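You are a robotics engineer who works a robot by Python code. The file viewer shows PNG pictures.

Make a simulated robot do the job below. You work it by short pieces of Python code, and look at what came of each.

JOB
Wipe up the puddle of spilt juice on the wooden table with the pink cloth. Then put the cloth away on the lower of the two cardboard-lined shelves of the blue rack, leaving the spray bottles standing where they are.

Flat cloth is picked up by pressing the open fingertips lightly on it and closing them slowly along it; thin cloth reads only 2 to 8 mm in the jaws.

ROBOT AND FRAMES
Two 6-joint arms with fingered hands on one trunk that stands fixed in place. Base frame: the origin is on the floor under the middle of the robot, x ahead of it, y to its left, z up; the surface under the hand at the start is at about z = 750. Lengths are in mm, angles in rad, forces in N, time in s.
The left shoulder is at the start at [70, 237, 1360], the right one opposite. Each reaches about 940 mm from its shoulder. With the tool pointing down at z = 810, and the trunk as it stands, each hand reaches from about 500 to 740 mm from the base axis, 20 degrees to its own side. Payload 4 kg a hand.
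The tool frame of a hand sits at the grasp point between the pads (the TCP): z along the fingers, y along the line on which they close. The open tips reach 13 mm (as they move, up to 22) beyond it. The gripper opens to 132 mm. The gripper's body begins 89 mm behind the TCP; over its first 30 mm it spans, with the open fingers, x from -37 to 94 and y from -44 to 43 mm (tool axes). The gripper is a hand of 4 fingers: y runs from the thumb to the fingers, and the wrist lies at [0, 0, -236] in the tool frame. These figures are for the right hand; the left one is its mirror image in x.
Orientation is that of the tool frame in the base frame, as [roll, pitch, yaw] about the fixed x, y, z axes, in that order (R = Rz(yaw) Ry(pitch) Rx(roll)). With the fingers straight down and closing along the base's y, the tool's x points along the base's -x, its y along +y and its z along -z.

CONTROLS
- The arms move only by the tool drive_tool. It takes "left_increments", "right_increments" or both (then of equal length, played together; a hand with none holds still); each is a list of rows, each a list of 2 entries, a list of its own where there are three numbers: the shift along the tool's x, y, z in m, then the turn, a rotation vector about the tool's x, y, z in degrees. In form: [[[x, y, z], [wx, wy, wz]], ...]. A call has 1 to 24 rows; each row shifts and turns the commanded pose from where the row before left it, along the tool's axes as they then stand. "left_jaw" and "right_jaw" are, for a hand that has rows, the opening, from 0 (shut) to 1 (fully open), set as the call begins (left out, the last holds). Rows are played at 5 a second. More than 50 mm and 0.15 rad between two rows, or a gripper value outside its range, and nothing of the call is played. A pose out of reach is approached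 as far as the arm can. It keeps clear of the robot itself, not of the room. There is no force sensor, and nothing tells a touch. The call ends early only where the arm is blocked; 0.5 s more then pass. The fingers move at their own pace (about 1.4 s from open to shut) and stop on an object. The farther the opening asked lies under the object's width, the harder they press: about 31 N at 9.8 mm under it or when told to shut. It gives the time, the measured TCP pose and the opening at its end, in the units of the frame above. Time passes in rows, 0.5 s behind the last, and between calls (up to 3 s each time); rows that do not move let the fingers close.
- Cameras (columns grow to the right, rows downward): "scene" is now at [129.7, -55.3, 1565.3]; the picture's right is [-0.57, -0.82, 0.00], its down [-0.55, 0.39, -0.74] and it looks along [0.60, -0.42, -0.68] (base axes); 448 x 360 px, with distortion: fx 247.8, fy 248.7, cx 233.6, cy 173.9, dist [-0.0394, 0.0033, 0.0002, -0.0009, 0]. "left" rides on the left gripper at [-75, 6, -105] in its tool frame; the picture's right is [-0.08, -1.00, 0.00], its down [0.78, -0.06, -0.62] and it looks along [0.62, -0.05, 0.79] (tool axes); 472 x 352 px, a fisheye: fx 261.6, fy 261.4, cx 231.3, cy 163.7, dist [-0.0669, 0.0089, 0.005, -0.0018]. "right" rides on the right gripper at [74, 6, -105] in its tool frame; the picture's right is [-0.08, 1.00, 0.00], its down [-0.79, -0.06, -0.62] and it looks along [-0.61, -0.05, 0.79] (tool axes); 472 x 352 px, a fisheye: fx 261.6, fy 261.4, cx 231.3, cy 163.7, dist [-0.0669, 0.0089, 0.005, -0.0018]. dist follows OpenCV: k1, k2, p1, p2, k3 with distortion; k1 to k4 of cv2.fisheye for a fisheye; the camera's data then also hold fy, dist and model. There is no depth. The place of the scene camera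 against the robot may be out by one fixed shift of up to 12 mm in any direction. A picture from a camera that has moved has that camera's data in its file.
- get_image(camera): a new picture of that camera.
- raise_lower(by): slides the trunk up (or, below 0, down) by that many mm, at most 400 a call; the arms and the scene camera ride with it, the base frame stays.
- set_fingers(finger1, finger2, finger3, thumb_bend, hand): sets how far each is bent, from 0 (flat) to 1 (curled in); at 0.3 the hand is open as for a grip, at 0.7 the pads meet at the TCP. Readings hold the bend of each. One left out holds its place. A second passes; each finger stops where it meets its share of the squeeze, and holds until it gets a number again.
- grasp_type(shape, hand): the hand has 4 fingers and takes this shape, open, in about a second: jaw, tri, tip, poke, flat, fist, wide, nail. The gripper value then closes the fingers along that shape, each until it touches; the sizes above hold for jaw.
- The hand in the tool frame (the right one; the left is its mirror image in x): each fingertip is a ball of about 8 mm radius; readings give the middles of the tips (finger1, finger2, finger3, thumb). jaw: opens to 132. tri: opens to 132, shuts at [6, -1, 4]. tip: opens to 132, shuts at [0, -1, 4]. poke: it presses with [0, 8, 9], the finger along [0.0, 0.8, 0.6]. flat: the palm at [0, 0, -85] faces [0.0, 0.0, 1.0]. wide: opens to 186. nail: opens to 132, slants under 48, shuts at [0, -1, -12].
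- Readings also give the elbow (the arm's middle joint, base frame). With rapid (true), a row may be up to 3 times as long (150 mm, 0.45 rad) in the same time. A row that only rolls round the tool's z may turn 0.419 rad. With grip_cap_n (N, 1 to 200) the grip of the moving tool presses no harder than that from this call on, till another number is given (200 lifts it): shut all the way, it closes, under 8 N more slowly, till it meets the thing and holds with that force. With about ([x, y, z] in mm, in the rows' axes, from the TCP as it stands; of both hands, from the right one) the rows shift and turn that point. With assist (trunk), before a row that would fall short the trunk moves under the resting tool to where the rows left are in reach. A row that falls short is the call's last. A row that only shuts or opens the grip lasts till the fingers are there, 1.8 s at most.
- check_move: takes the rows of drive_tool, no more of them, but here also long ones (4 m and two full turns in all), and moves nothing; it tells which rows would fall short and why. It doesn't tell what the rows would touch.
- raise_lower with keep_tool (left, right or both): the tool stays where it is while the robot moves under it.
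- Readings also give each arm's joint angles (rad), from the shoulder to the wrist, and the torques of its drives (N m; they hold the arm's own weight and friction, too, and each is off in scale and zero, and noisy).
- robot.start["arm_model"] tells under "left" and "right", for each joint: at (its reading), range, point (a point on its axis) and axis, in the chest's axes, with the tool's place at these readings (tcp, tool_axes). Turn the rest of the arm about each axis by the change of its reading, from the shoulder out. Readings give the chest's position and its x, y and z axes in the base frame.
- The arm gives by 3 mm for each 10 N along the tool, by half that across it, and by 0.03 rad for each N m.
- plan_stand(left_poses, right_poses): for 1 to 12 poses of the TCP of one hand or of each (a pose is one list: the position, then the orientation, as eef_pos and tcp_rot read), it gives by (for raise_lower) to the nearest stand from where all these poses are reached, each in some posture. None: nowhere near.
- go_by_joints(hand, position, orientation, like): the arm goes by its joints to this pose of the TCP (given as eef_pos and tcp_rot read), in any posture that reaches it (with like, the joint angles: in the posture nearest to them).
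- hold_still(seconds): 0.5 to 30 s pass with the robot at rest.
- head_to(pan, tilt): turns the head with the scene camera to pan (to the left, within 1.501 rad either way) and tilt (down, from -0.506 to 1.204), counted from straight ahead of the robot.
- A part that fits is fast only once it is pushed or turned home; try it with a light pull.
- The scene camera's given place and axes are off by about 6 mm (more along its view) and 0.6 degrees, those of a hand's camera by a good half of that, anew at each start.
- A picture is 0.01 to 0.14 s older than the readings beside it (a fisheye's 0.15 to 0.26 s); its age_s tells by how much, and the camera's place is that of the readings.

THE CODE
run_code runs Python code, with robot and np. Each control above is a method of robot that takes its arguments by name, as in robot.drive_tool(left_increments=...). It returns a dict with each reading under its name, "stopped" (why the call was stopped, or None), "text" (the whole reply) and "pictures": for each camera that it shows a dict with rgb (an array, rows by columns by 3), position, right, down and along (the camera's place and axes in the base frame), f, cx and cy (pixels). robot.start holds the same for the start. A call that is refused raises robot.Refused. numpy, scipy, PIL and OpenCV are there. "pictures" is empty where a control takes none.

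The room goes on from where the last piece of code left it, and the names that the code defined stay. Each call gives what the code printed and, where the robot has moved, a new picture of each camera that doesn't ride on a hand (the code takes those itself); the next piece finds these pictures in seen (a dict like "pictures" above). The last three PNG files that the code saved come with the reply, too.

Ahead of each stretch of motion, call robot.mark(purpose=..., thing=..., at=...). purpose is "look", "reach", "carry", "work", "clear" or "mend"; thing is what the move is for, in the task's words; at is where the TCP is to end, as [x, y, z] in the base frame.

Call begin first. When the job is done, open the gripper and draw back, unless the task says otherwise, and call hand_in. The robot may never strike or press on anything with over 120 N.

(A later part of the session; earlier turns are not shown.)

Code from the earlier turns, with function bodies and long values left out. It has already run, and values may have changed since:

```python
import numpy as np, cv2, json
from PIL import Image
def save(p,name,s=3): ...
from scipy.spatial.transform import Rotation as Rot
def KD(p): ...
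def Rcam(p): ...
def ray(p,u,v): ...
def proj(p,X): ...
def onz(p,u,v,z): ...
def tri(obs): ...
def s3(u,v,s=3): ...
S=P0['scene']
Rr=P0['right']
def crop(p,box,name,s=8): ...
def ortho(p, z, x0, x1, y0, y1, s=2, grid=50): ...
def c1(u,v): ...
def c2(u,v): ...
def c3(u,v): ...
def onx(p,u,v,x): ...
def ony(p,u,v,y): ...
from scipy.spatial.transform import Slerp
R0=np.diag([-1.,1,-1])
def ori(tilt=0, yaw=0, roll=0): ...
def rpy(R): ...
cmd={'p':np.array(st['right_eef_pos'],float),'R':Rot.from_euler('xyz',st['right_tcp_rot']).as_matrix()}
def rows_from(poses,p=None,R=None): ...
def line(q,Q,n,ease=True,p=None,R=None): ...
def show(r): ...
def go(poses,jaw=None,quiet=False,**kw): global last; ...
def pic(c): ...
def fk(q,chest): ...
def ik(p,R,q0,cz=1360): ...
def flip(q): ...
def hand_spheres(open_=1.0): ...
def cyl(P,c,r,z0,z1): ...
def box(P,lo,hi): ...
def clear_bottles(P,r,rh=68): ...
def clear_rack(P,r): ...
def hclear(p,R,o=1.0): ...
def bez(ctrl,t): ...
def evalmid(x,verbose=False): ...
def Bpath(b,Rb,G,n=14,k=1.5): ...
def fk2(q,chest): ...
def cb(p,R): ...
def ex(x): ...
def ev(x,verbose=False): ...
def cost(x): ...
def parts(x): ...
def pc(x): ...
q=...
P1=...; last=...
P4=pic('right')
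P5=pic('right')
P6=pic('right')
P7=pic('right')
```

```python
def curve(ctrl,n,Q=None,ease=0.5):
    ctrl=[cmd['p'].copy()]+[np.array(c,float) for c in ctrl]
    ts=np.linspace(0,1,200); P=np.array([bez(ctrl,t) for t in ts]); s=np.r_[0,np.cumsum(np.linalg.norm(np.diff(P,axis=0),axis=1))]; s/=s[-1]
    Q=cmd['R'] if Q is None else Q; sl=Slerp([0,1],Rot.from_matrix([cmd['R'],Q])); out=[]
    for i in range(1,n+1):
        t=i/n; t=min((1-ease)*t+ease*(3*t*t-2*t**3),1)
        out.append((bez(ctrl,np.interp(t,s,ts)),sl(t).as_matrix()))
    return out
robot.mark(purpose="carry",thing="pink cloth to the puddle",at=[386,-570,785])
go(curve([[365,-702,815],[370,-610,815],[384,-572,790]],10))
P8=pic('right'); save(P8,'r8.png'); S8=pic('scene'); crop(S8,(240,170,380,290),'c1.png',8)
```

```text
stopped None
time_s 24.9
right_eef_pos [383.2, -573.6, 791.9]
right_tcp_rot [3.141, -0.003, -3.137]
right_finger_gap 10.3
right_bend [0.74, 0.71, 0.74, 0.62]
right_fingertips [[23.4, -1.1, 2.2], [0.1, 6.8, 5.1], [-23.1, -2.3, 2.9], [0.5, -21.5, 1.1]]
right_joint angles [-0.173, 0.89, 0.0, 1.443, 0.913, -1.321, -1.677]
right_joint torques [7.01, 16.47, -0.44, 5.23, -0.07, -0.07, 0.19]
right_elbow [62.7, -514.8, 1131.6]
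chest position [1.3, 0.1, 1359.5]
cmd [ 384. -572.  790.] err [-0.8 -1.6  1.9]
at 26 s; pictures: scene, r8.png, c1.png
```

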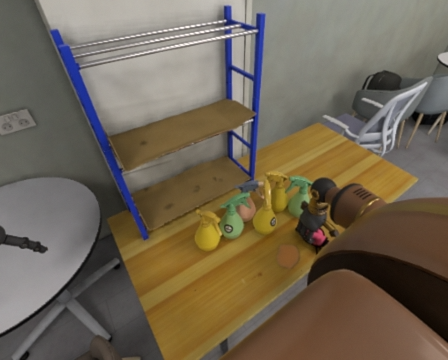

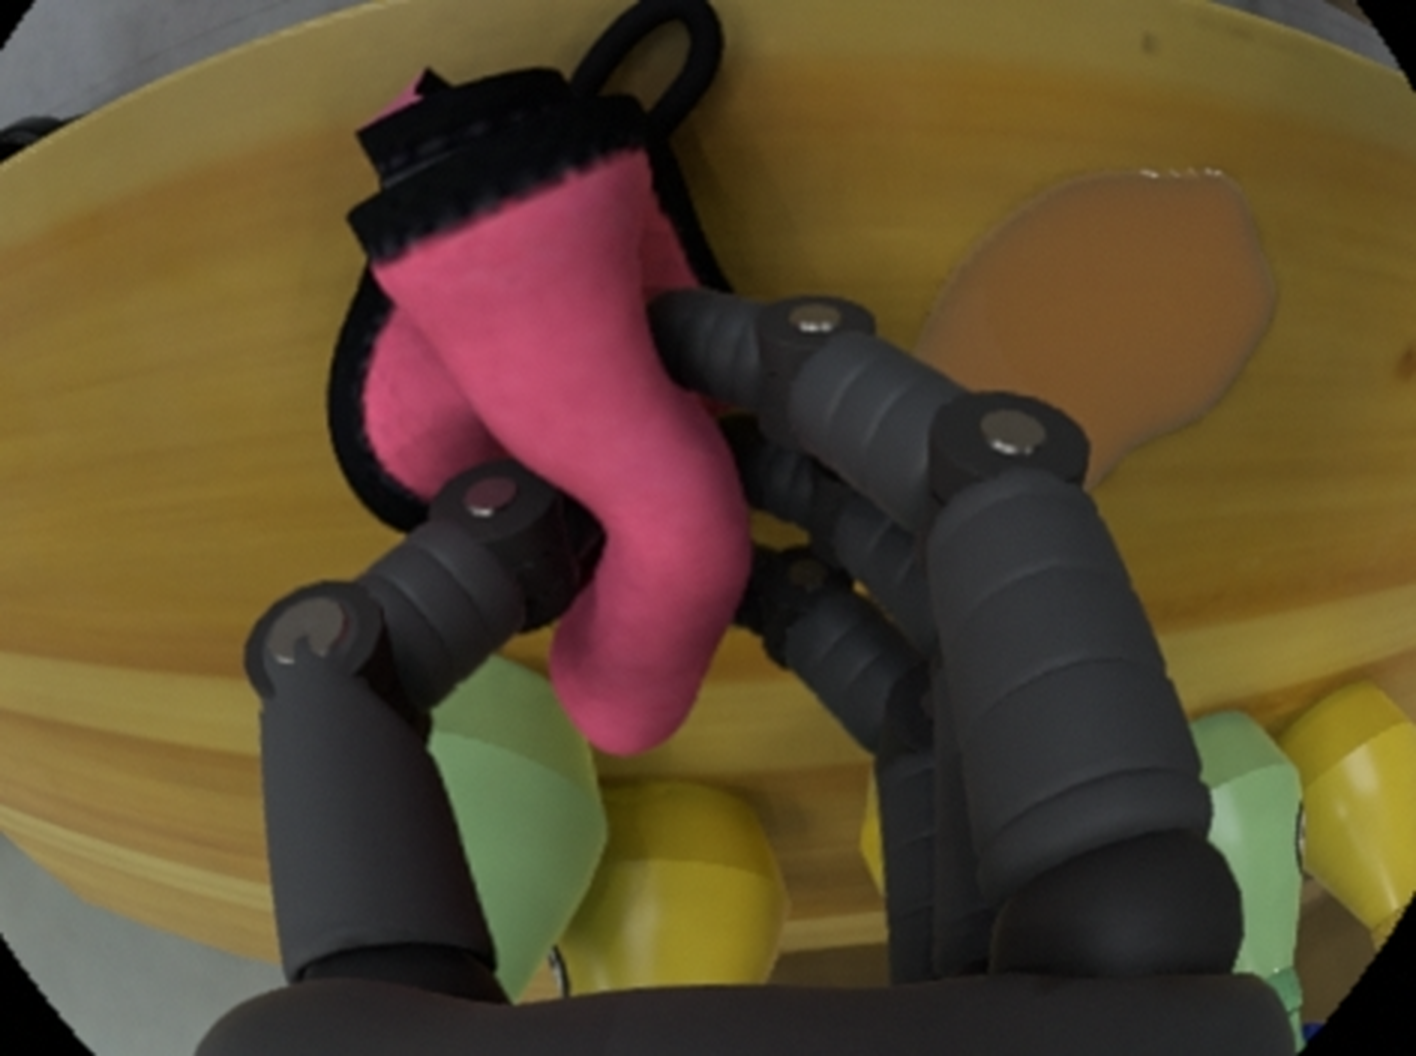

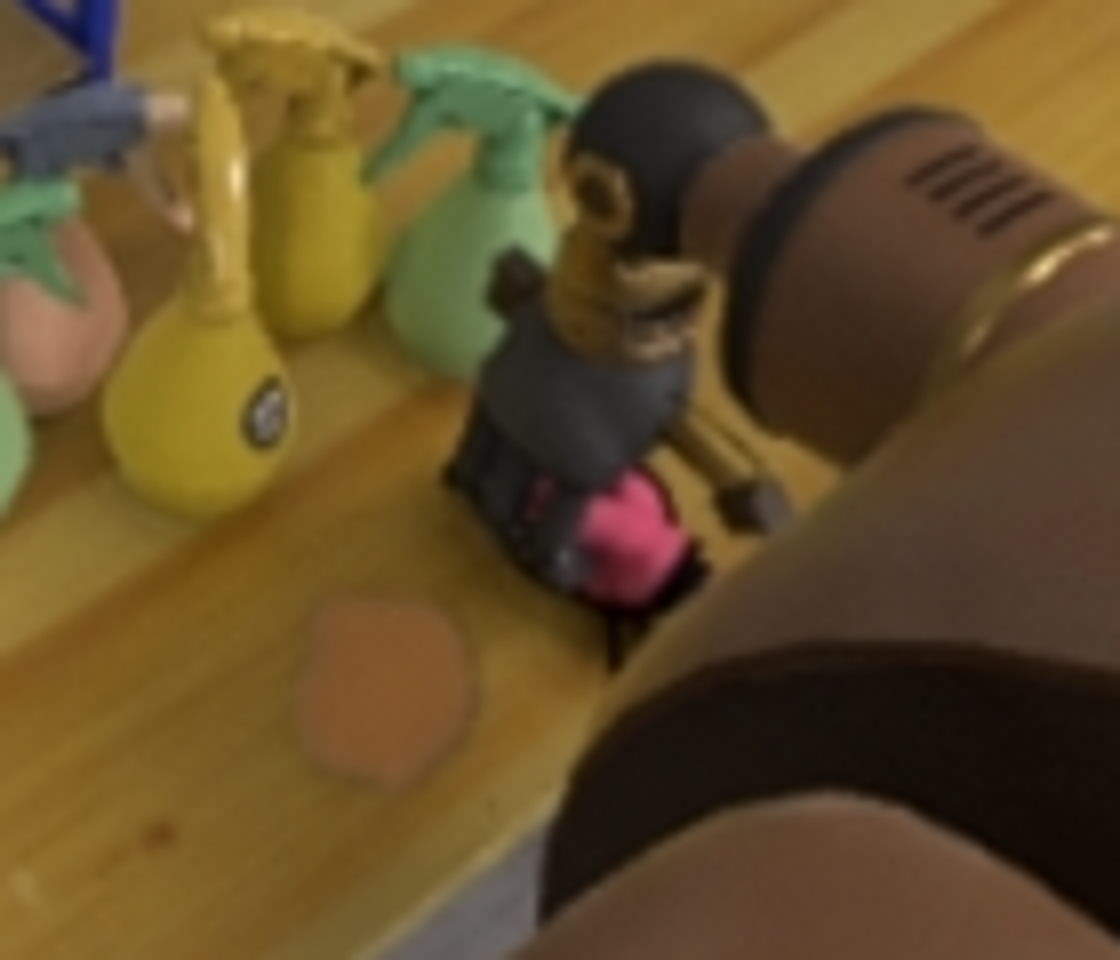

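```python
robot.mark(purpose="work",thing="wipe the puddle of juice with the pink cloth",at=[388,-400,768])
path=curve([[385,-568,770],[387,-548,768]],4,ease=0.2)
path+=line([388,-400,768],R0,18,ease=False,p=path[-1][0])
go(path)
P9=pic('right'); save(P9,'r9.png'); S9=pic('scene'); crop(S9,(220,170,360,290),'c1.png',8)
```

```text
stopped None
time_s 30.8
right_eef_pos [388.8, -403.4, 772.3]
right_tcp_rot [-3.136, -0.001, -3.138]
right_finger_gap 10.3
right_bend [0.74, 0.71, 0.74, 0.62]
right_fingertips [[23.4, -1.1, 2.2], [0.1, 6.8, 5.1], [-23.1, -2.3, 2.9], [0.5, -21.5, 1.1]]
right_joint angles [-0.173, 0.513, 0.0, 1.73, 0.499, -1.538, -1.496]
right_joint torques [4.89, 6.71, -0.42, 6.46, 0.94, 0.0, 0.15]
right_elbow [45.2, -410.4, 1044.8]
chest position [0.7, 0.4, 1359.5]
cmd [ 388. -400.  768.] err [ 0.8 -3.4  4.3]
at 31 s; pictures: scene, r9.png, c1.png
```

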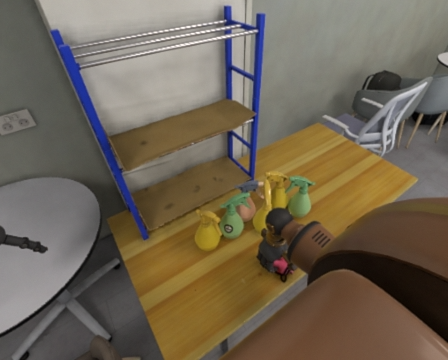

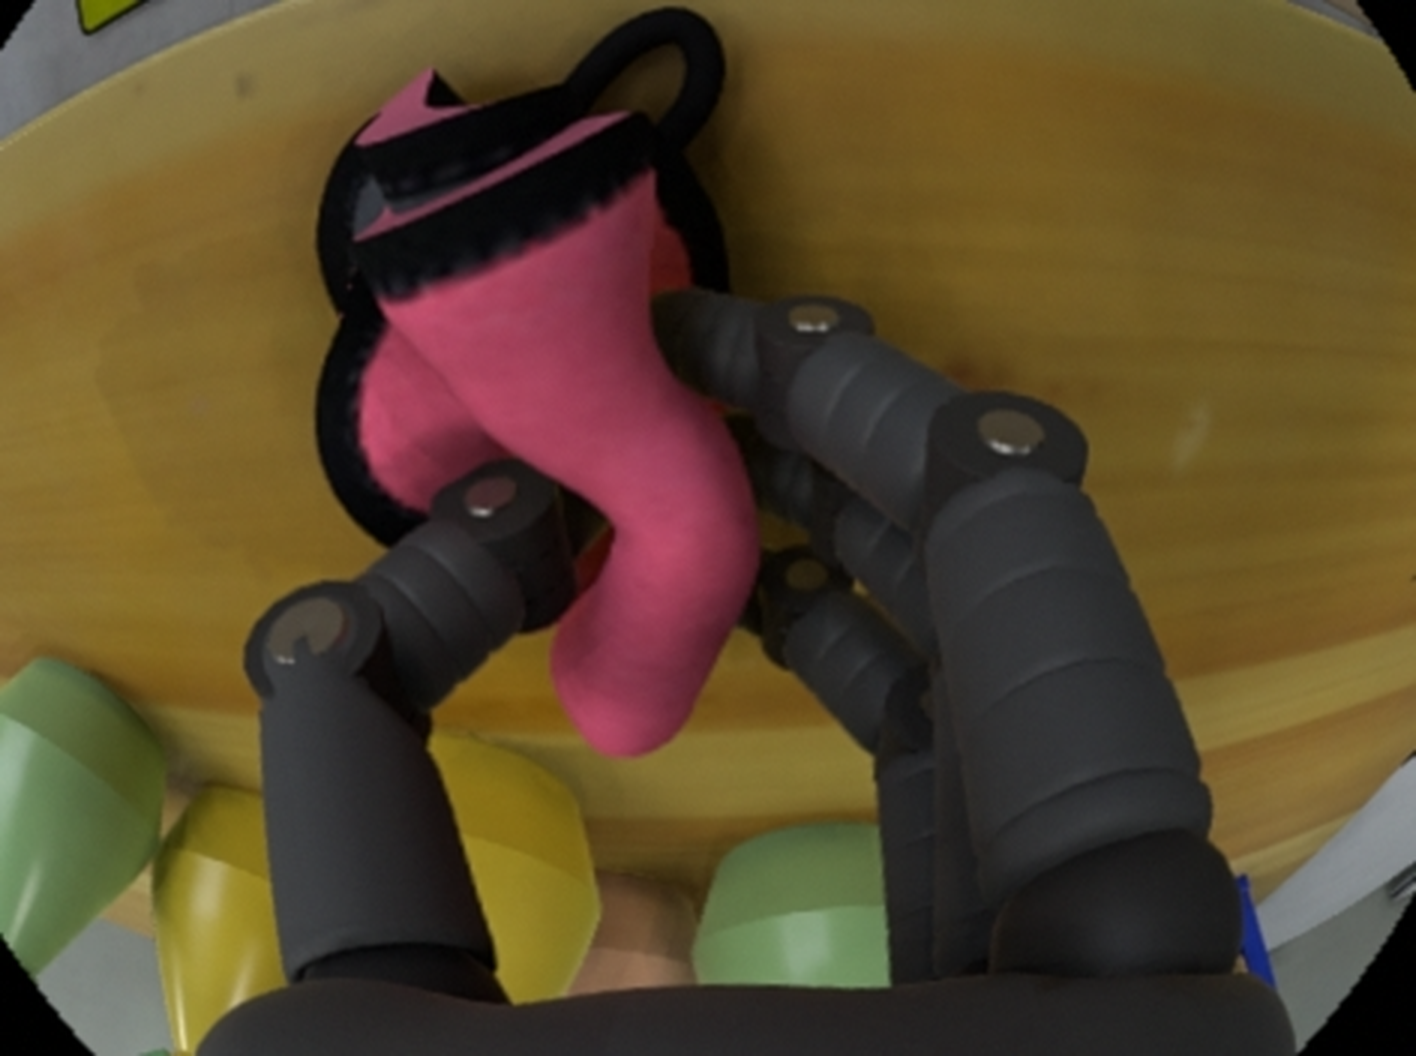

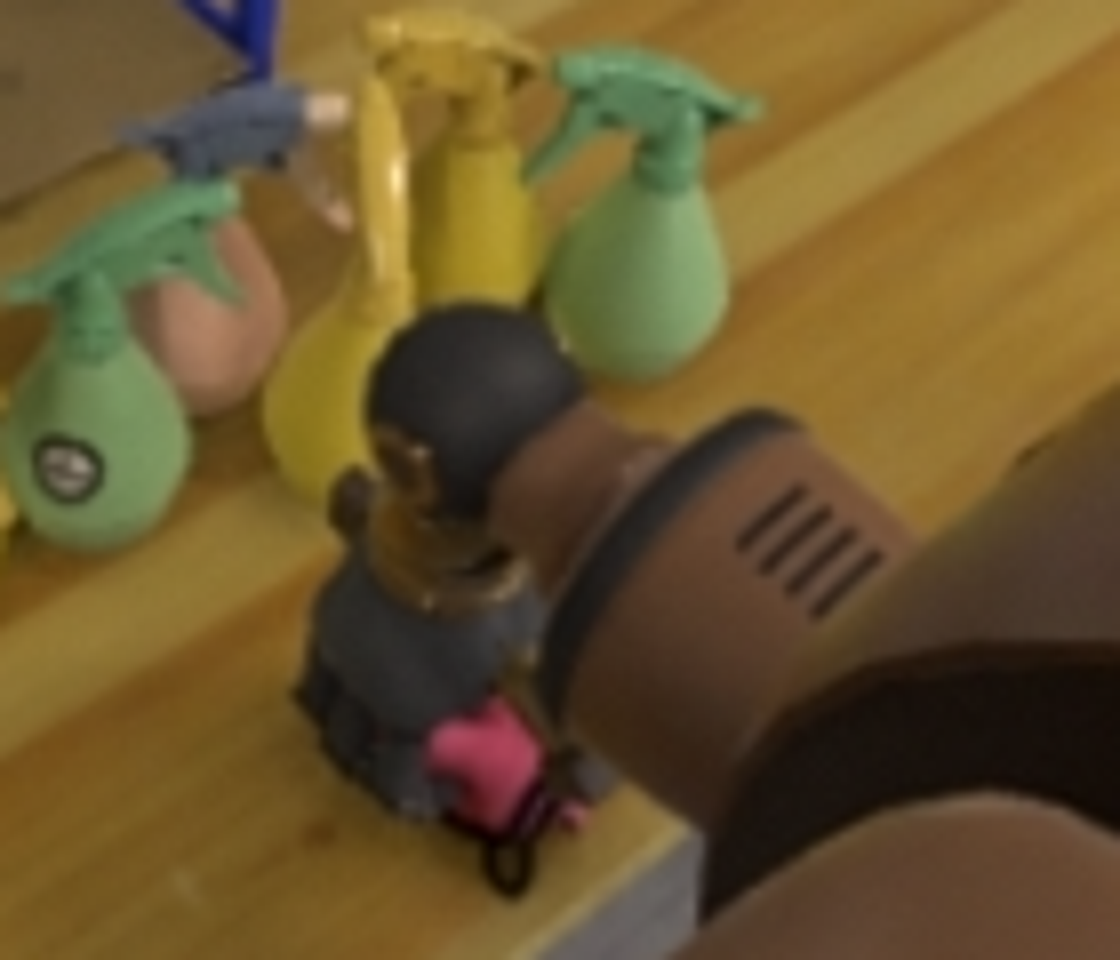

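```python
def avgpic(c,n=6):
    ps=[pic(c) for i in range(n)]; p=dict(ps[-1]); p['rgb']=np.mean([q['rgb'].astype(float) for q in ps],0).round().astype(np.uint8); return p
def enh(im,k=3):
    m=np.median(im.reshape(-1,3),0); return np.clip((im.astype(float)-m)*k+128,0,255).astype(np.uint8)
P9=avgpic('right')
a=ortho(P9,750,310,470,-570,-370,s=3.2); b=ortho(Rr,750,310,470,-570,-370,s=3.2)
Image.fromarray(np.vstack([np.hstack([a,b]),np.hstack([enh(a,4),enh(b)])])).save('o1.png')
crop(P9,(0,50,150,220),'c1.png',7)
```

```text
at 31 s; pictures: o1.png, c1.png
```

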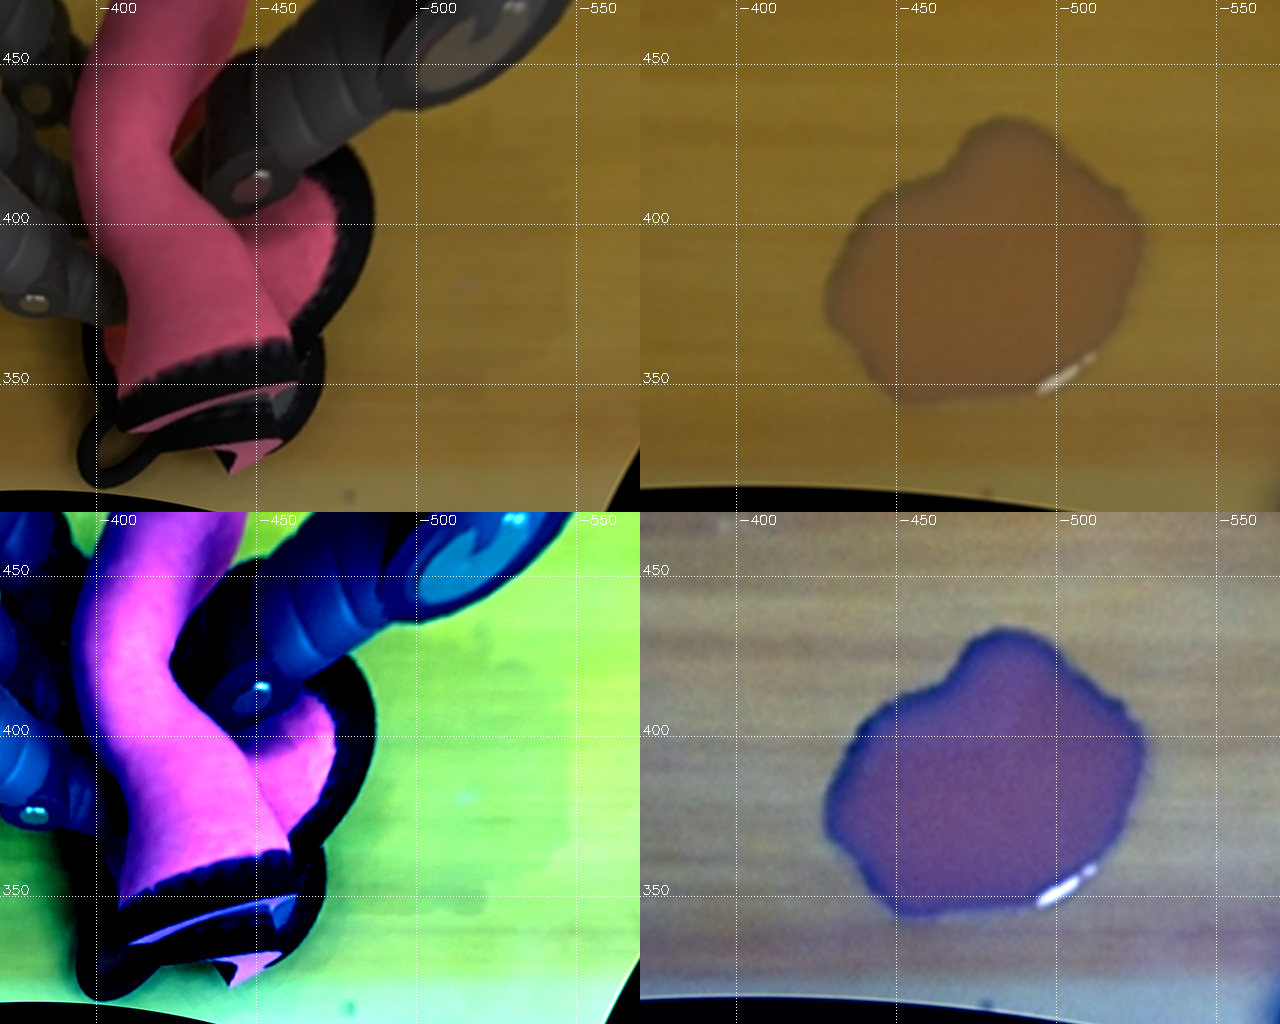

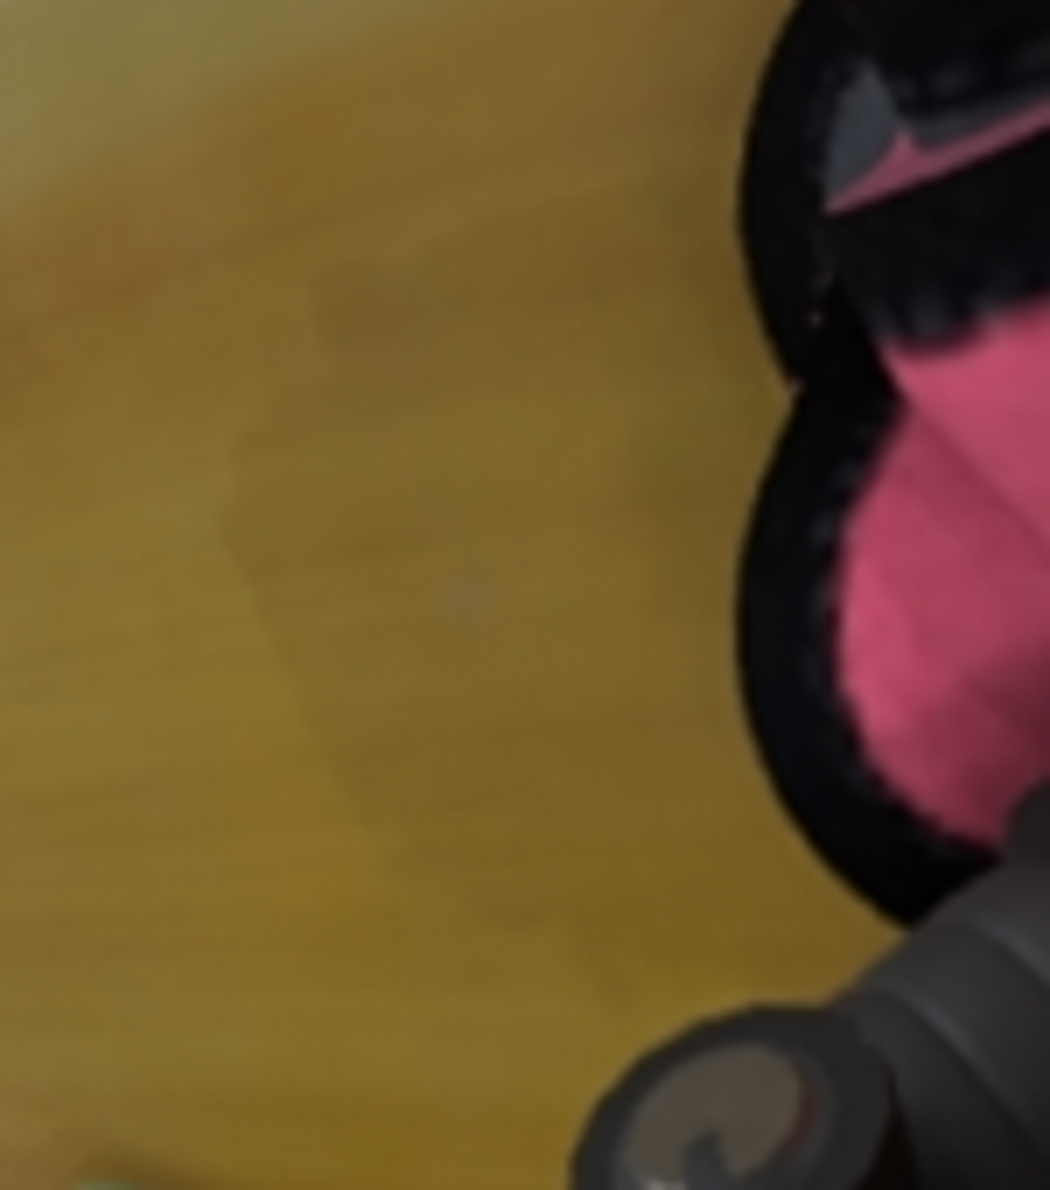

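```python
robot.mark(purpose="work",thing="wipe the rest of the juice with the pink cloth",at=[394,-552,768])
path=curve([[400,-388,768],[399,-420,768],[397,-480,768],[394,-552,768]],20,ease=0.3)
go(path)
P10=avgpic('right'); save(P10,'r10.png'); S10=avgpic('scene'); crop(S10,(220,190,340,300),'c1.png',9)
a=ortho(P10,750,310,470,-570,-330,s=2.8); b=ortho(S10,750,310,470,-570,-330,s=2.8)
def enh2(im,k=4,c=None):
    f=im.astype(float); g=f.sum(2); m=np.median(f[g>np.percentile(g,45)],0); return np.clip((f-m)*k+128,0,255).astype(np.uint8)
Image.fromarray(np.vstack([np.hstack([a,b]),np.hstack([enh2(a),enh2(b)])])).save('o1.png')
```

```text
stopped None
time_s 35.3
right_eef_pos [394.8, -550.9, 770.0]
right_tcp_rot [3.141, 0.001, -3.139]
right_finger_gap 10.3
right_bend [0.74, 0.71, 0.74, 0.62]
right_fingertips [[23.4, -1.1, 2.2], [0.1, 6.8, 5.1], [-23.1, -2.3, 2.9], [-0.1, -19.5, 1.7]]
right_joint angles [-0.117, 0.791, 0.0, 1.41, 0.813, -1.342, -1.691]
right_joint torques [6.12, 15.06, -0.41, 3.77, -0.69, 0.11, 0.11]
right_elbow [70.1, -492.8, 1105.7]
chest position [0.7, 1.0, 1359.5]
cmd [ 394. -552.  768.] err [0.8 1.1 2. ]
at 35 s; pictures: scene, r10.png, c1.png, o1.png
```

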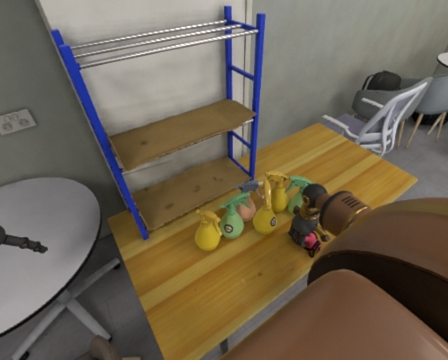

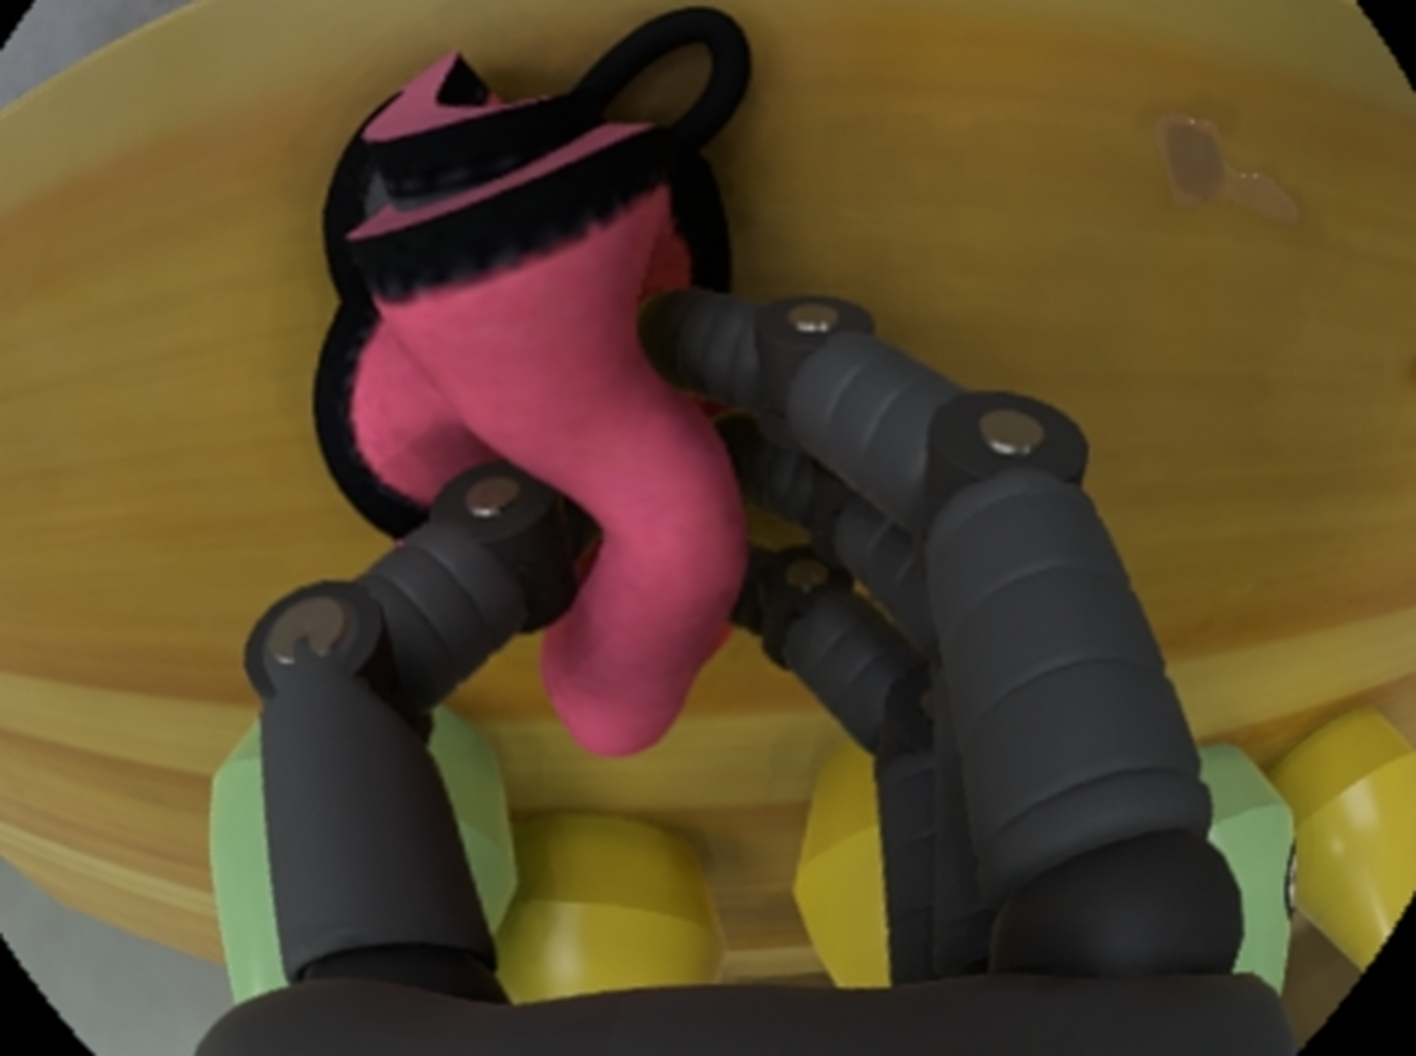

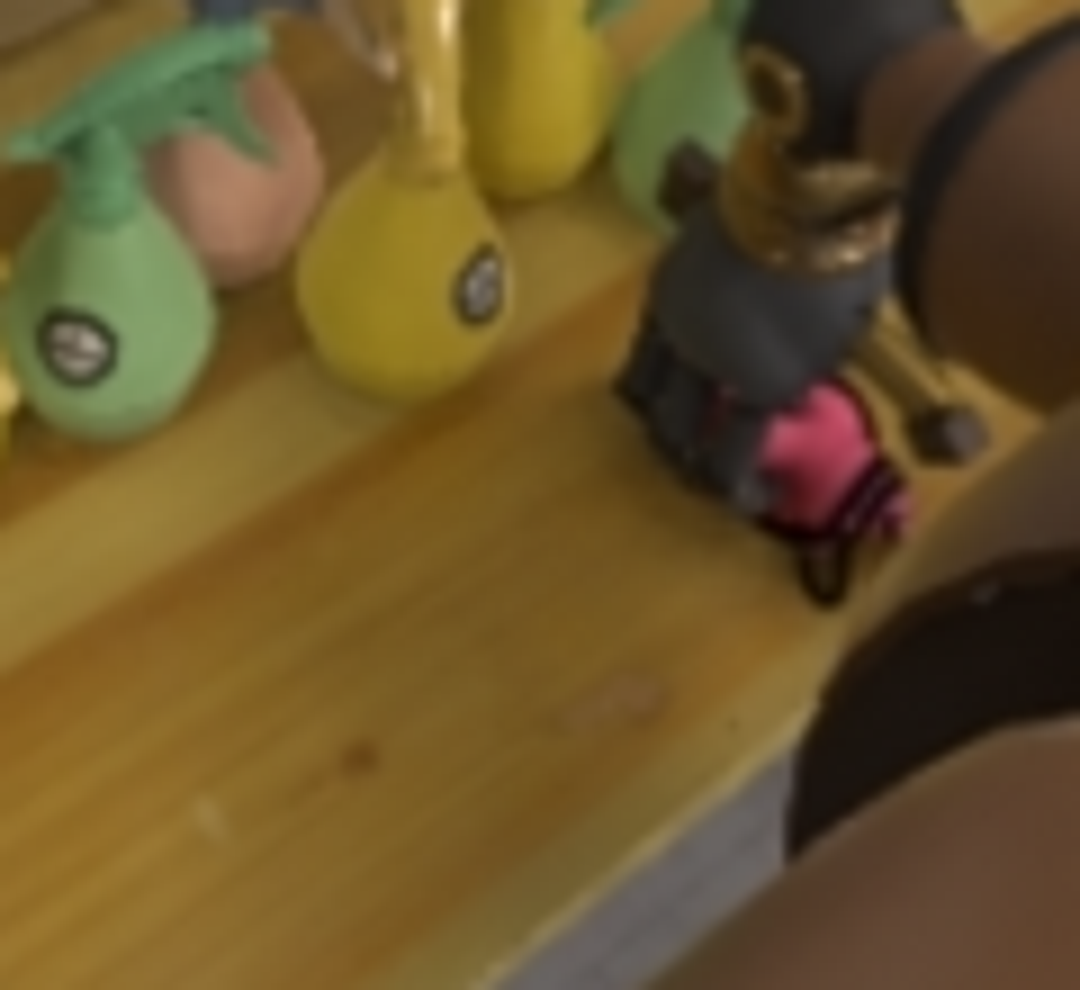

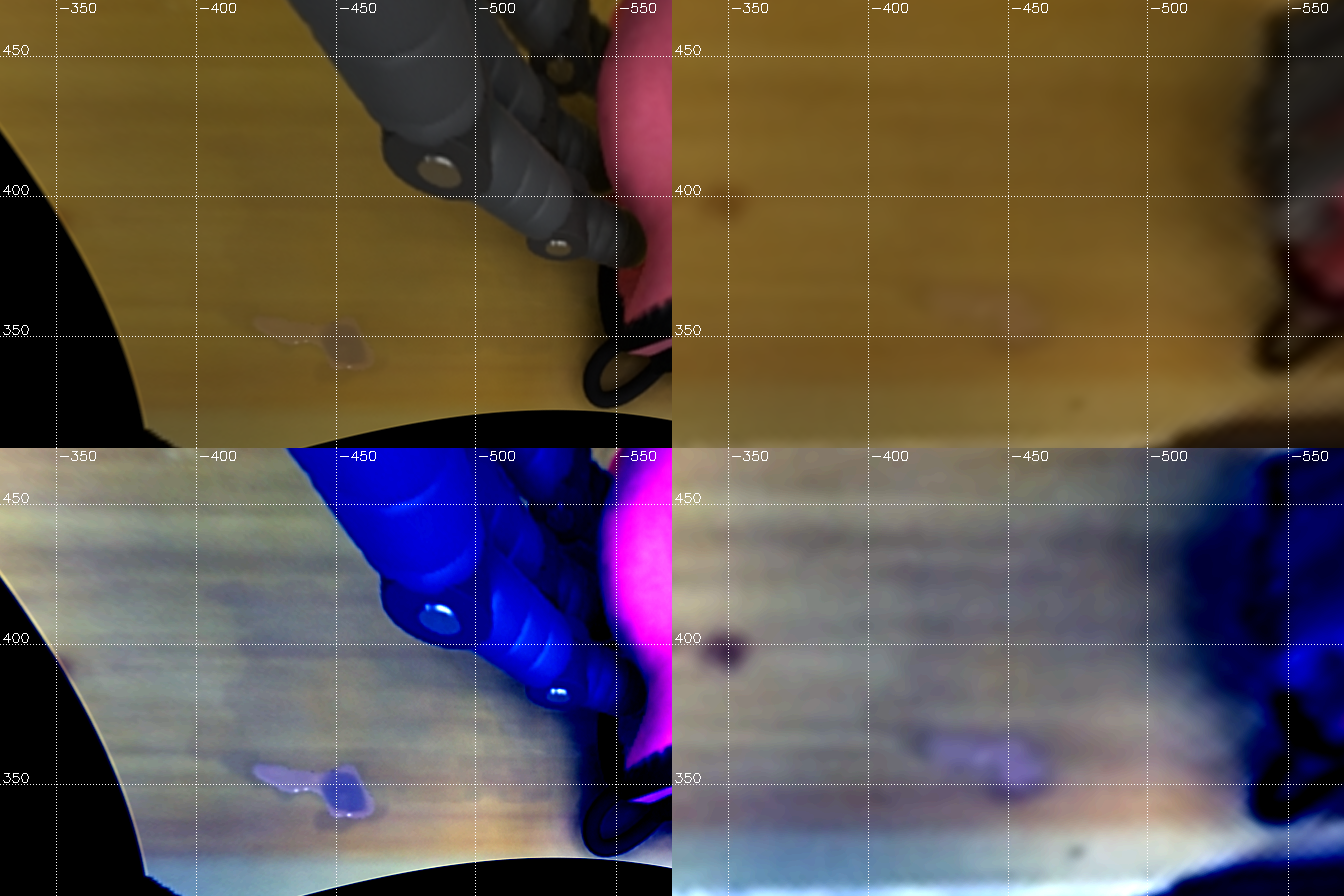

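```python
robot.mark(purpose="work",thing="wipe the last streak of juice with the pink cloth",at=[362,-345,790])
path=curve([[362,-548,768],[358,-520,768],[358,-490,768]],7,ease=0.0)
path+=line([358,-385,768],R0,14,ease=False,p=path[-1][0])
path+=[(np.array(p,float),R0) for p in ([358,-372,771],[360,-357,780],[362,-345,790])]
print(robot.check_move(right_increments=rows_from(path))['text'])
go(path)
P11=avgpic('right'); save(P11,'r11.png'); S11=avgpic('scene')
a=ortho(P11,750,290,470,-620,-330,s=4)
Image.fromarray(np.vstack([a,enh2(a)])).save('o1.png')
```

```text
every row is in reach
right fingertips at the last pose, as now bent (base frame): [[340.0, -346.0, 787.0], [363.0, -338.0, 785.0], [386.0, -347.0, 787.0], [363.0, -365.0, 788.0]]
stopped None
time_s 40.6
right_eef_pos [363.6, -345.4, 792.6]
right_tcp_rot [3.141, -0.001, -3.139]
right_finger_gap 10.3
right_bend [0.74, 0.71, 0.74, 0.62]
right_fingertips [[23.4, -1.1, 2.2], [0.1, 6.8, 5.1], [-23.1, -2.3, 2.9], [0.2, -20.8, 1.3]]
right_joint angles [-0.239, 0.41, 0.0, 1.911, 0.4, -1.644, -1.44]
right_joint torques [5.58, 7.89, -0.45, 7.9, 0.07, 0.05, 0.13]
right_elbow [21.0, -377.3, 1033.7]
chest position [1.5, -0.6, 1359.2]
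cmd [ 362. -345.  790.] err [ 1.6 -0.4  2.6]
at 42 s; pictures: scene, r11.png, o1.png
```

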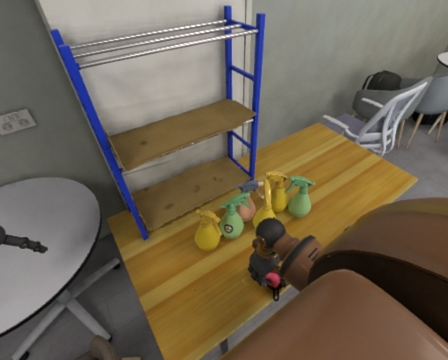

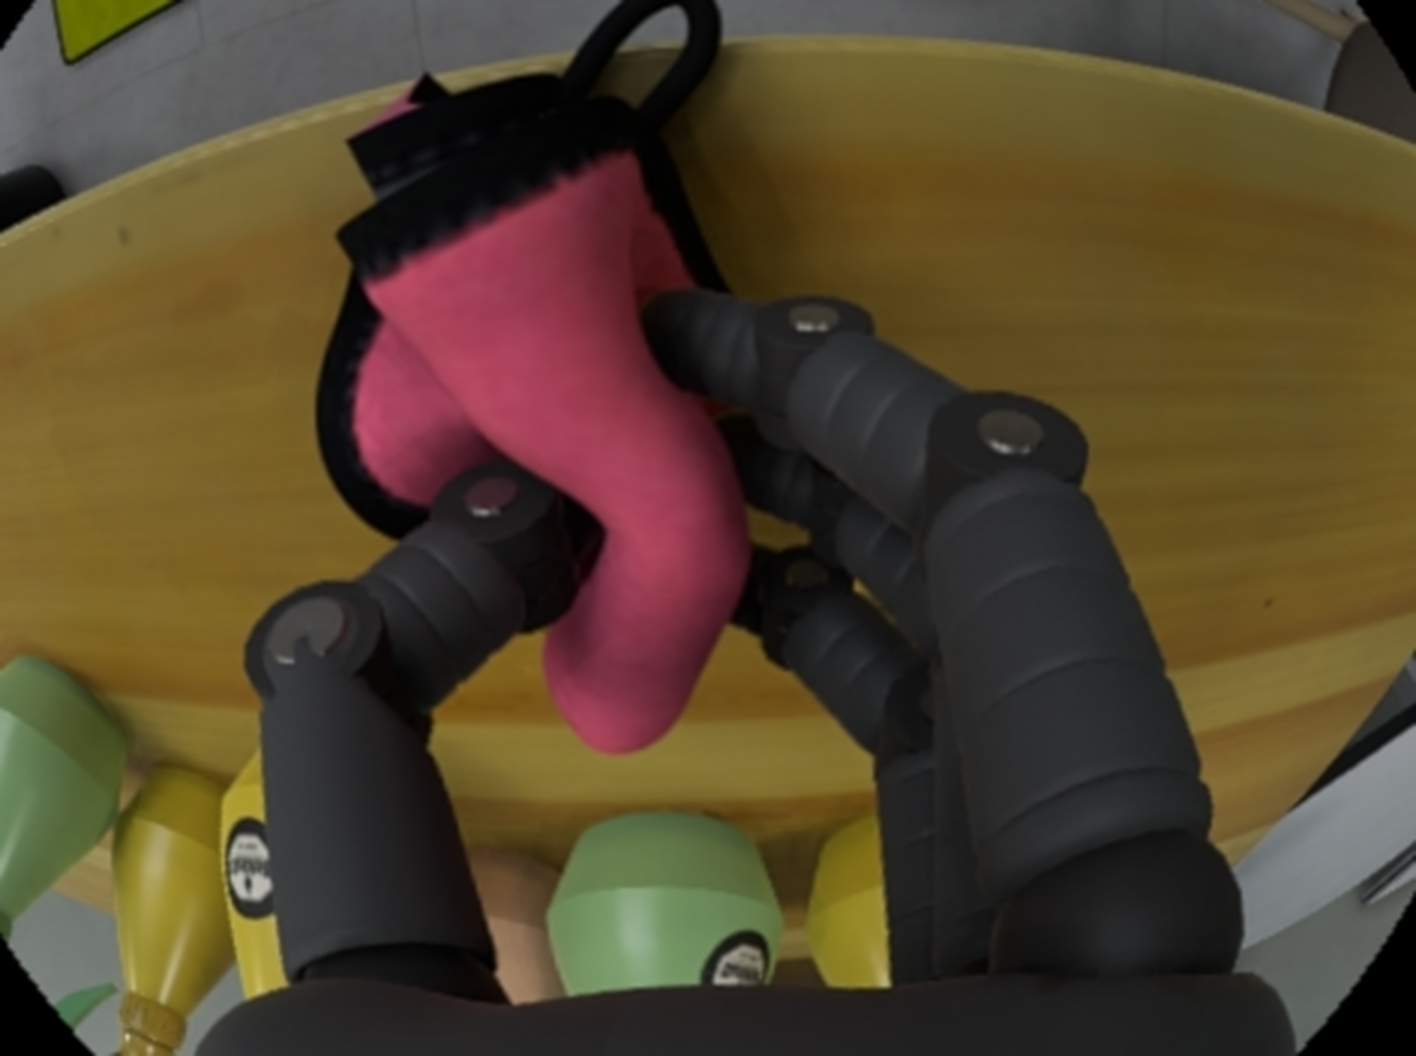

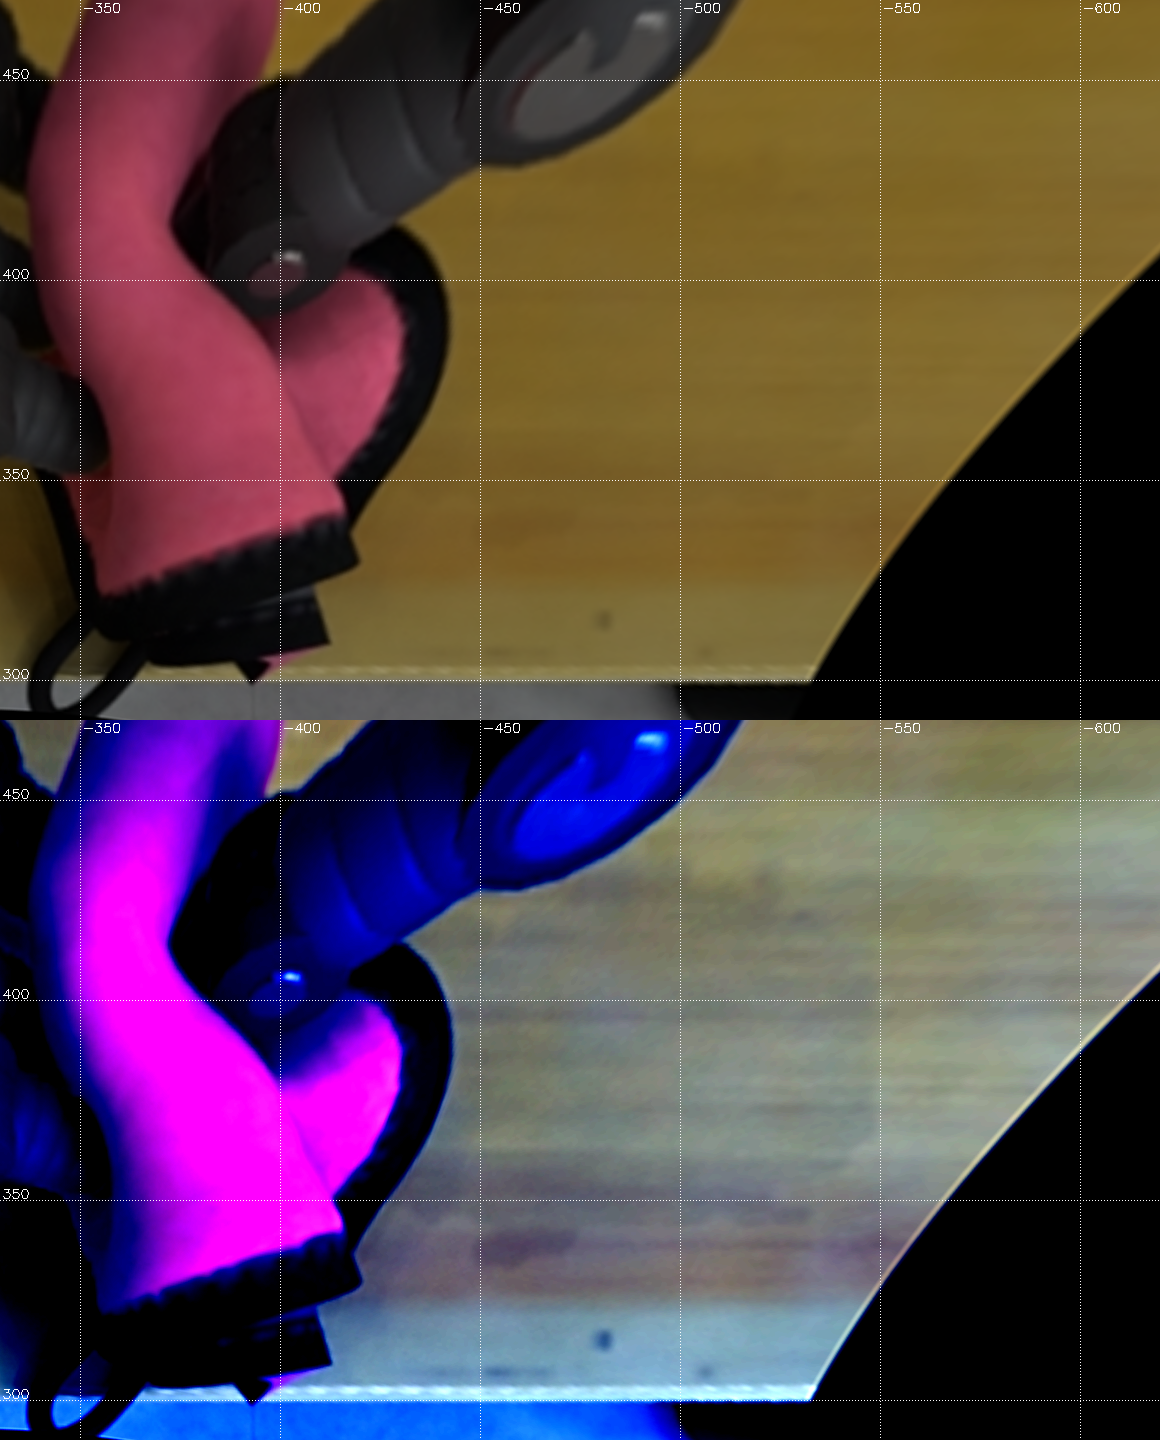

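```python
print('y1 nozzle',tri([(S,*c3(752,918)),(P1,*s3(1145,105))]),tri([(S,*c3(905,975)),(P1,*s3(1290,35))]))
print('stain',tri([(S,*c3(555,885)),(P1,*s3(1000,91))]),'stain2',tri([(S,*c3(745,765)),(P1,*s3(768,120))]),'stain back',tri([(S,*c3(392,767)),(P1,*s3(992,190))]))
print('rod R',tri([(S,*c3(1140,282)),(P1,*s3(400,720))]),'rod L',tri([(S,*c3(228,657)),(P1,*s3(1315,520))]))
print('side wall top front',onx(P1,*s3(1250,215),752),'back',onx(P1,*s3(1095,285),950),'corner back', onz(P1,*s3(1058,200),792))
print('wall', onz(P1,*s3(830,203),792))
def seg_clear(a,b,r,n=8):
    P=np.linspace(a,b,n); return P,np.full(n,r)
def all_clear(p,R,q,cz,o=0.1):
    s=hand_spheres(o); s[-1,3]=40; P=p+s[:,:3]@R.T; r=s[:,3]
    cl=np.array([(x,y,z) for x in (-55,60) for y in (-40,5) for z in (-25,25)],float); P=np.vstack([P,p+cl@R.T]); r=np.r_[r,np.full(8,10)]
    pts=fk(q,np.array([-0.7,0.7,cz]))[2]; w=pts[5]; e=pts[3]; d=(e-w)/np.linalg.norm(e-w)
    F=np.linspace(w+d*90,e,8); P=np.vstack([P,F]); r=np.r_[r,np.full(8,57)]
    cb_=clear_bottles(P,r,rh=45)
    return round(cb_),round(clear_rack(P,r)),round((box(P,(748,-590,750),(960,-90,793))-r).min())
from scipy.interpolate import CubicSpline,PchipInterpolator
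def spline(keys,n,ease=0.4):
    # keys: rows of x,y,z,tilt,yaw
    K=np.array(keys,float); s=np.r_[0,np.cumsum(np.linalg.norm(np.diff(K[:,:3],axis=0),axis=1)+2.0*np.linalg.norm(np.diff(K[:,3:],axis=0),axis=1))]; s/=s[-1]
    f=PchipInterpolator(s,K); out=[]
    for i in range(1,n+1):
        t=i/n; t=min((1-ease)*t+ease*(3*t*t-2*t**3),1); k=f(t); out.append((k[:3],ori(k[3],k[4])))
    return out
C1=spline([[362,-345,790,0,0],[420,-250,835,8,0],[520,-170,870,25,-5],[640,-150,882,42,-15]],16)
C2=spline([[640,-150,882,42,-15],[720,-172,882,45,-21],[785,-198,876,45,-23],[845,-222,850,45,-23],[852,-225,830,45,-23]],14)
for C,cz in ((C1,1360),(C2,1250)):
    q=last['right_joint angles'] if cz==1360 else q
    for p,R in C:
        q,e,pts=ik(p,R,q,cz); print(p.round(),q.round(2),round(e,1),'el',pts[3].round(),'wr',pts[5].round(),all_clear(p,R,q,cz))
print(robot.check_move(right_increments=rows_from(C1))['text'])
print(robot.plan_stand(right_poses=[list(p)+rpy(R) for p,R in [C1[-1]]+C2[1::2]])['text'])
```

```text
y1 nozzle (array([ 636.6, -257.9,  909.3]), [0.5, 0.5]) (array([ 538.3, -285.9,  944.9]), [3.6, 3.6])
stain (array([ 809.3, -210.7,  796.3]), [1.1, 1.1]) stain2 (array([ 846.4, -353.9,  785.3]), [3.2, 3.2]) stain back (array([ 943.9, -165.2,  806.5]), [0.7, 0.7])
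rod R (array([ 760.6, -586.9, 1089.4]), [5.5, 5.5]) rod L (array([ 747.8,  -94. , 1088.9]), [5.2, 5.2])
side wall top front [752.  -85.8 907.5] back [950.  -89.6 890.5] corner back [1000.21199351  -64.8031746   792.        ]
wall [ 979.23931438 -290.69920198  792.        ]
[ 369. -330.  797.] [-0.23  0.36  0.    1.93  0.35 -1.67 -1.45] 0.0 el [  24. -361. 1026.] wr [ 366. -330. 1034.] (108, 341, 314)
[ 378. -312.  806.] [-0.21  0.3   0.    1.95  0.29 -1.69 -1.46] 0.0 el [  29. -340. 1018.] wr [ 370. -312. 1042.] (109, 336, 304)
[ 389. -293.  815.] [-0.19  0.23  0.    1.97  0.22 -1.72 -1.48] 0.0 el [  35. -316. 1011.] wr [ 375. -293. 1051.] (101, 330, 292)
[ 402. -273.  825.] [-0.16  0.15  0.    1.99  0.15 -1.73 -1.51] 0.0 el [  42. -289. 1005.] wr [ 380. -273. 1060.] (90, 321, 279)
[ 417. -253.  834.] [-0.14  0.07  0.    2.    0.07 -1.72 -1.54] 0.0 el [  49. -261. 1002.] wr [ 386. -253. 1068.] (75, 301, 264)
[ 434. -234.  842.] [-0.12 -0.01  0.    2.   -0.01 -1.7  -1.57] 0.0 el [  57. -233. 1001.] wr [ 392. -234. 1075.] (56, 277, 247)
[ 453. -214.  851.] [-0.1  -0.09  0.    1.99 -0.09 -1.66 -1.59] 0.0 el [  64. -203. 1002.] wr [ 398. -213. 1080.] (38, 250, 230)
[ 474. -196.  858.] [-0.08 -0.17  0.    1.98 -0.17 -1.59 -1.6 ] 0.0 el [  71. -175. 1006.] wr [ 404. -193. 1084.] (23, 223, 211)
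[ 496. -180.  865.] [-0.07 -0.24  0.    1.96 -0.24 -1.51 -1.6 ] 0.0 el [  77. -152. 1011.] wr [ 411. -175. 1085.] (12, 197, 193)
[ 519. -170.  870.] [-0.04 -0.28  0.    1.92 -0.28 -1.43 -1.58] 0.0 el [  85. -138. 1014.] wr [ 420. -162. 1084.] (4, 173, 176)
[ 541. -164.  873.] [-0.02 -0.3   0.    1.88 -0.32 -1.35 -1.55] 0.0 el [  94. -130. 1017.] wr [ 430. -152. 1082.] (3, 151, 159)
[ 564. -159.  876.] [ 0.01 -0.32  0.    1.83 -0.36 -1.28 -1.51] 0.0 el [ 103. -123. 1020.] wr [ 441. -141. 1078.] (8, 130, 144)
[ 585. -155.  879.] [ 0.04 -0.33  0.    1.77 -0.41 -1.2  -1.46] 0.0 el [ 114. -119. 1023.] wr [ 453. -131. 1074.] (14, 111, 131)
[ 606. -152.  881.] [ 0.07 -0.34  0.    1.72 -0.45 -1.14 -1.4 ] 0.0 el [ 125. -116. 1026.] wr [ 465. -123. 1068.] (20, 94, 121)
[ 624. -150.  882.] [ 0.11 -0.34  0.    1.66 -0.5  -1.08 -1.34] 0.0 el [ 135. -115. 1028.] wr [ 477. -115. 1063.] (27, 81, 114)
[ 640. -150.  882.] [ 0.13 -0.34  0.    1.6  -0.54 -1.03 -1.28] 0.0 el [ 145. -116. 1030.] wr [ 487. -109. 1058.] (30, 73, 109)
[ 650. -152.  882.] [ 0.24 -0.4   0.    1.79 -0.55 -1.28 -1.4 ] 3.6 el [177. -96. 937.] wr [ 498. -113. 1056.] (29, 70, 105)
[ 663. -155.  882.] [ 0.26 -0.4   0.    1.75 -0.59 -1.26 -1.35] 0.0 el [185. -96. 940.] wr [ 508. -107. 1054.] (30, 69, 102)
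[ 678. -159.  882.] [ 0.3  -0.38  0.    1.69 -0.59 -1.24 -1.31] 0.0 el [ 197. -103.  941.] wr [ 522. -107. 1052.] (31, 58, 88)
[ 694. -164.  882.] [ 0.34 -0.35  0.    1.63 -0.6  -1.23 -1.26] 0.0 el [ 211. -112.  944.] wr [ 538. -108. 1050.] (33, 45, 71)
[ 712. -169.  882.] [ 0.39 -0.33  0.    1.56 -0.59 -1.22 -1.21] 0.0 el [ 228. -121.  948.] wr [ 555. -111. 1049.] (35, 36, 55)
[ 730. -176.  882.] [ 0.45 -0.29  0.    1.49 -0.58 -1.21 -1.17] 0.0 el [ 245. -132.  955.] wr [ 575. -115. 1049.] (40, 32, 38)
[ 750. -183.  880.] [ 0.5  -0.26  0.    1.4  -0.57 -1.19 -1.13] 0.0 el [ 264. -143.  962.] wr [ 595. -120. 1048.] (44, 31, 23)
[ 770. -192.  878.] [ 0.56 -0.23  0.    1.31 -0.55 -1.17 -1.09] 0.0 el [ 282. -154.  972.] wr [ 616. -127. 1045.] (50, 33, 15)
[ 789. -200.  875.] [ 0.62 -0.2   0.    1.21 -0.53 -1.14 -1.06] 0.0 el [ 299. -164.  983.] wr [ 635. -134. 1043.] (58, 30, 12)
[ 809. -208.  870.] [ 0.68 -0.17  0.    1.09 -0.52 -1.09 -1.03] 0.0 el [ 316. -174.  997.] wr [ 656. -142. 1037.] (52, 36, 7)
[ 828. -215.  863.] [ 0.75 -0.15  0.    0.96 -0.51 -1.03 -1.  ] 0.0 el [ 333. -183. 1012.] wr [ 674. -150. 1030.] (43, 35, 0)
[ 841. -221.  854.] [ 0.8  -0.13  0.    0.84 -0.51 -0.97 -0.96] 0.0 el [ 346. -188. 1026.] wr [ 688. -155. 1021.] (36, 36, -9)
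[ 848. -223.  843.] [ 0.84 -0.12  0.    0.75 -0.52 -0.91 -0.93] 0.0 el [ 354. -192. 1035.] wr [ 695. -158. 1010.] (30, 37, -20)
[ 852. -225.  830.] [ 0.86 -0.12  0.    0.66 -0.53 -0.86 -0.9 ] 0.0 el [ 360. -194. 1043.] wr [ 698. -160.  997.] (24, 38, -30)
right hand would fall short: row 9, 10, 11, 12, 13, 14, 15, 16 (row 9: the arm would meet the robot's body; short by 27.0 mm and 0.07 rad; no clear posture reaches the last pose from here; it does with the tool turned by [0.367, 0.279, 0.244] rad about the base axes; with assist the robot looks for a place from which the rows are in reach)
right fingertips at the last pose, as now bent (base frame): [[626.0, -147.0, 864.0], [646.0, -144.0, 878.0], [659.0, -157.0, 895.0], [637.0, -171.0, 880.0]]
by: None
at 45 s; pictures: scene
```

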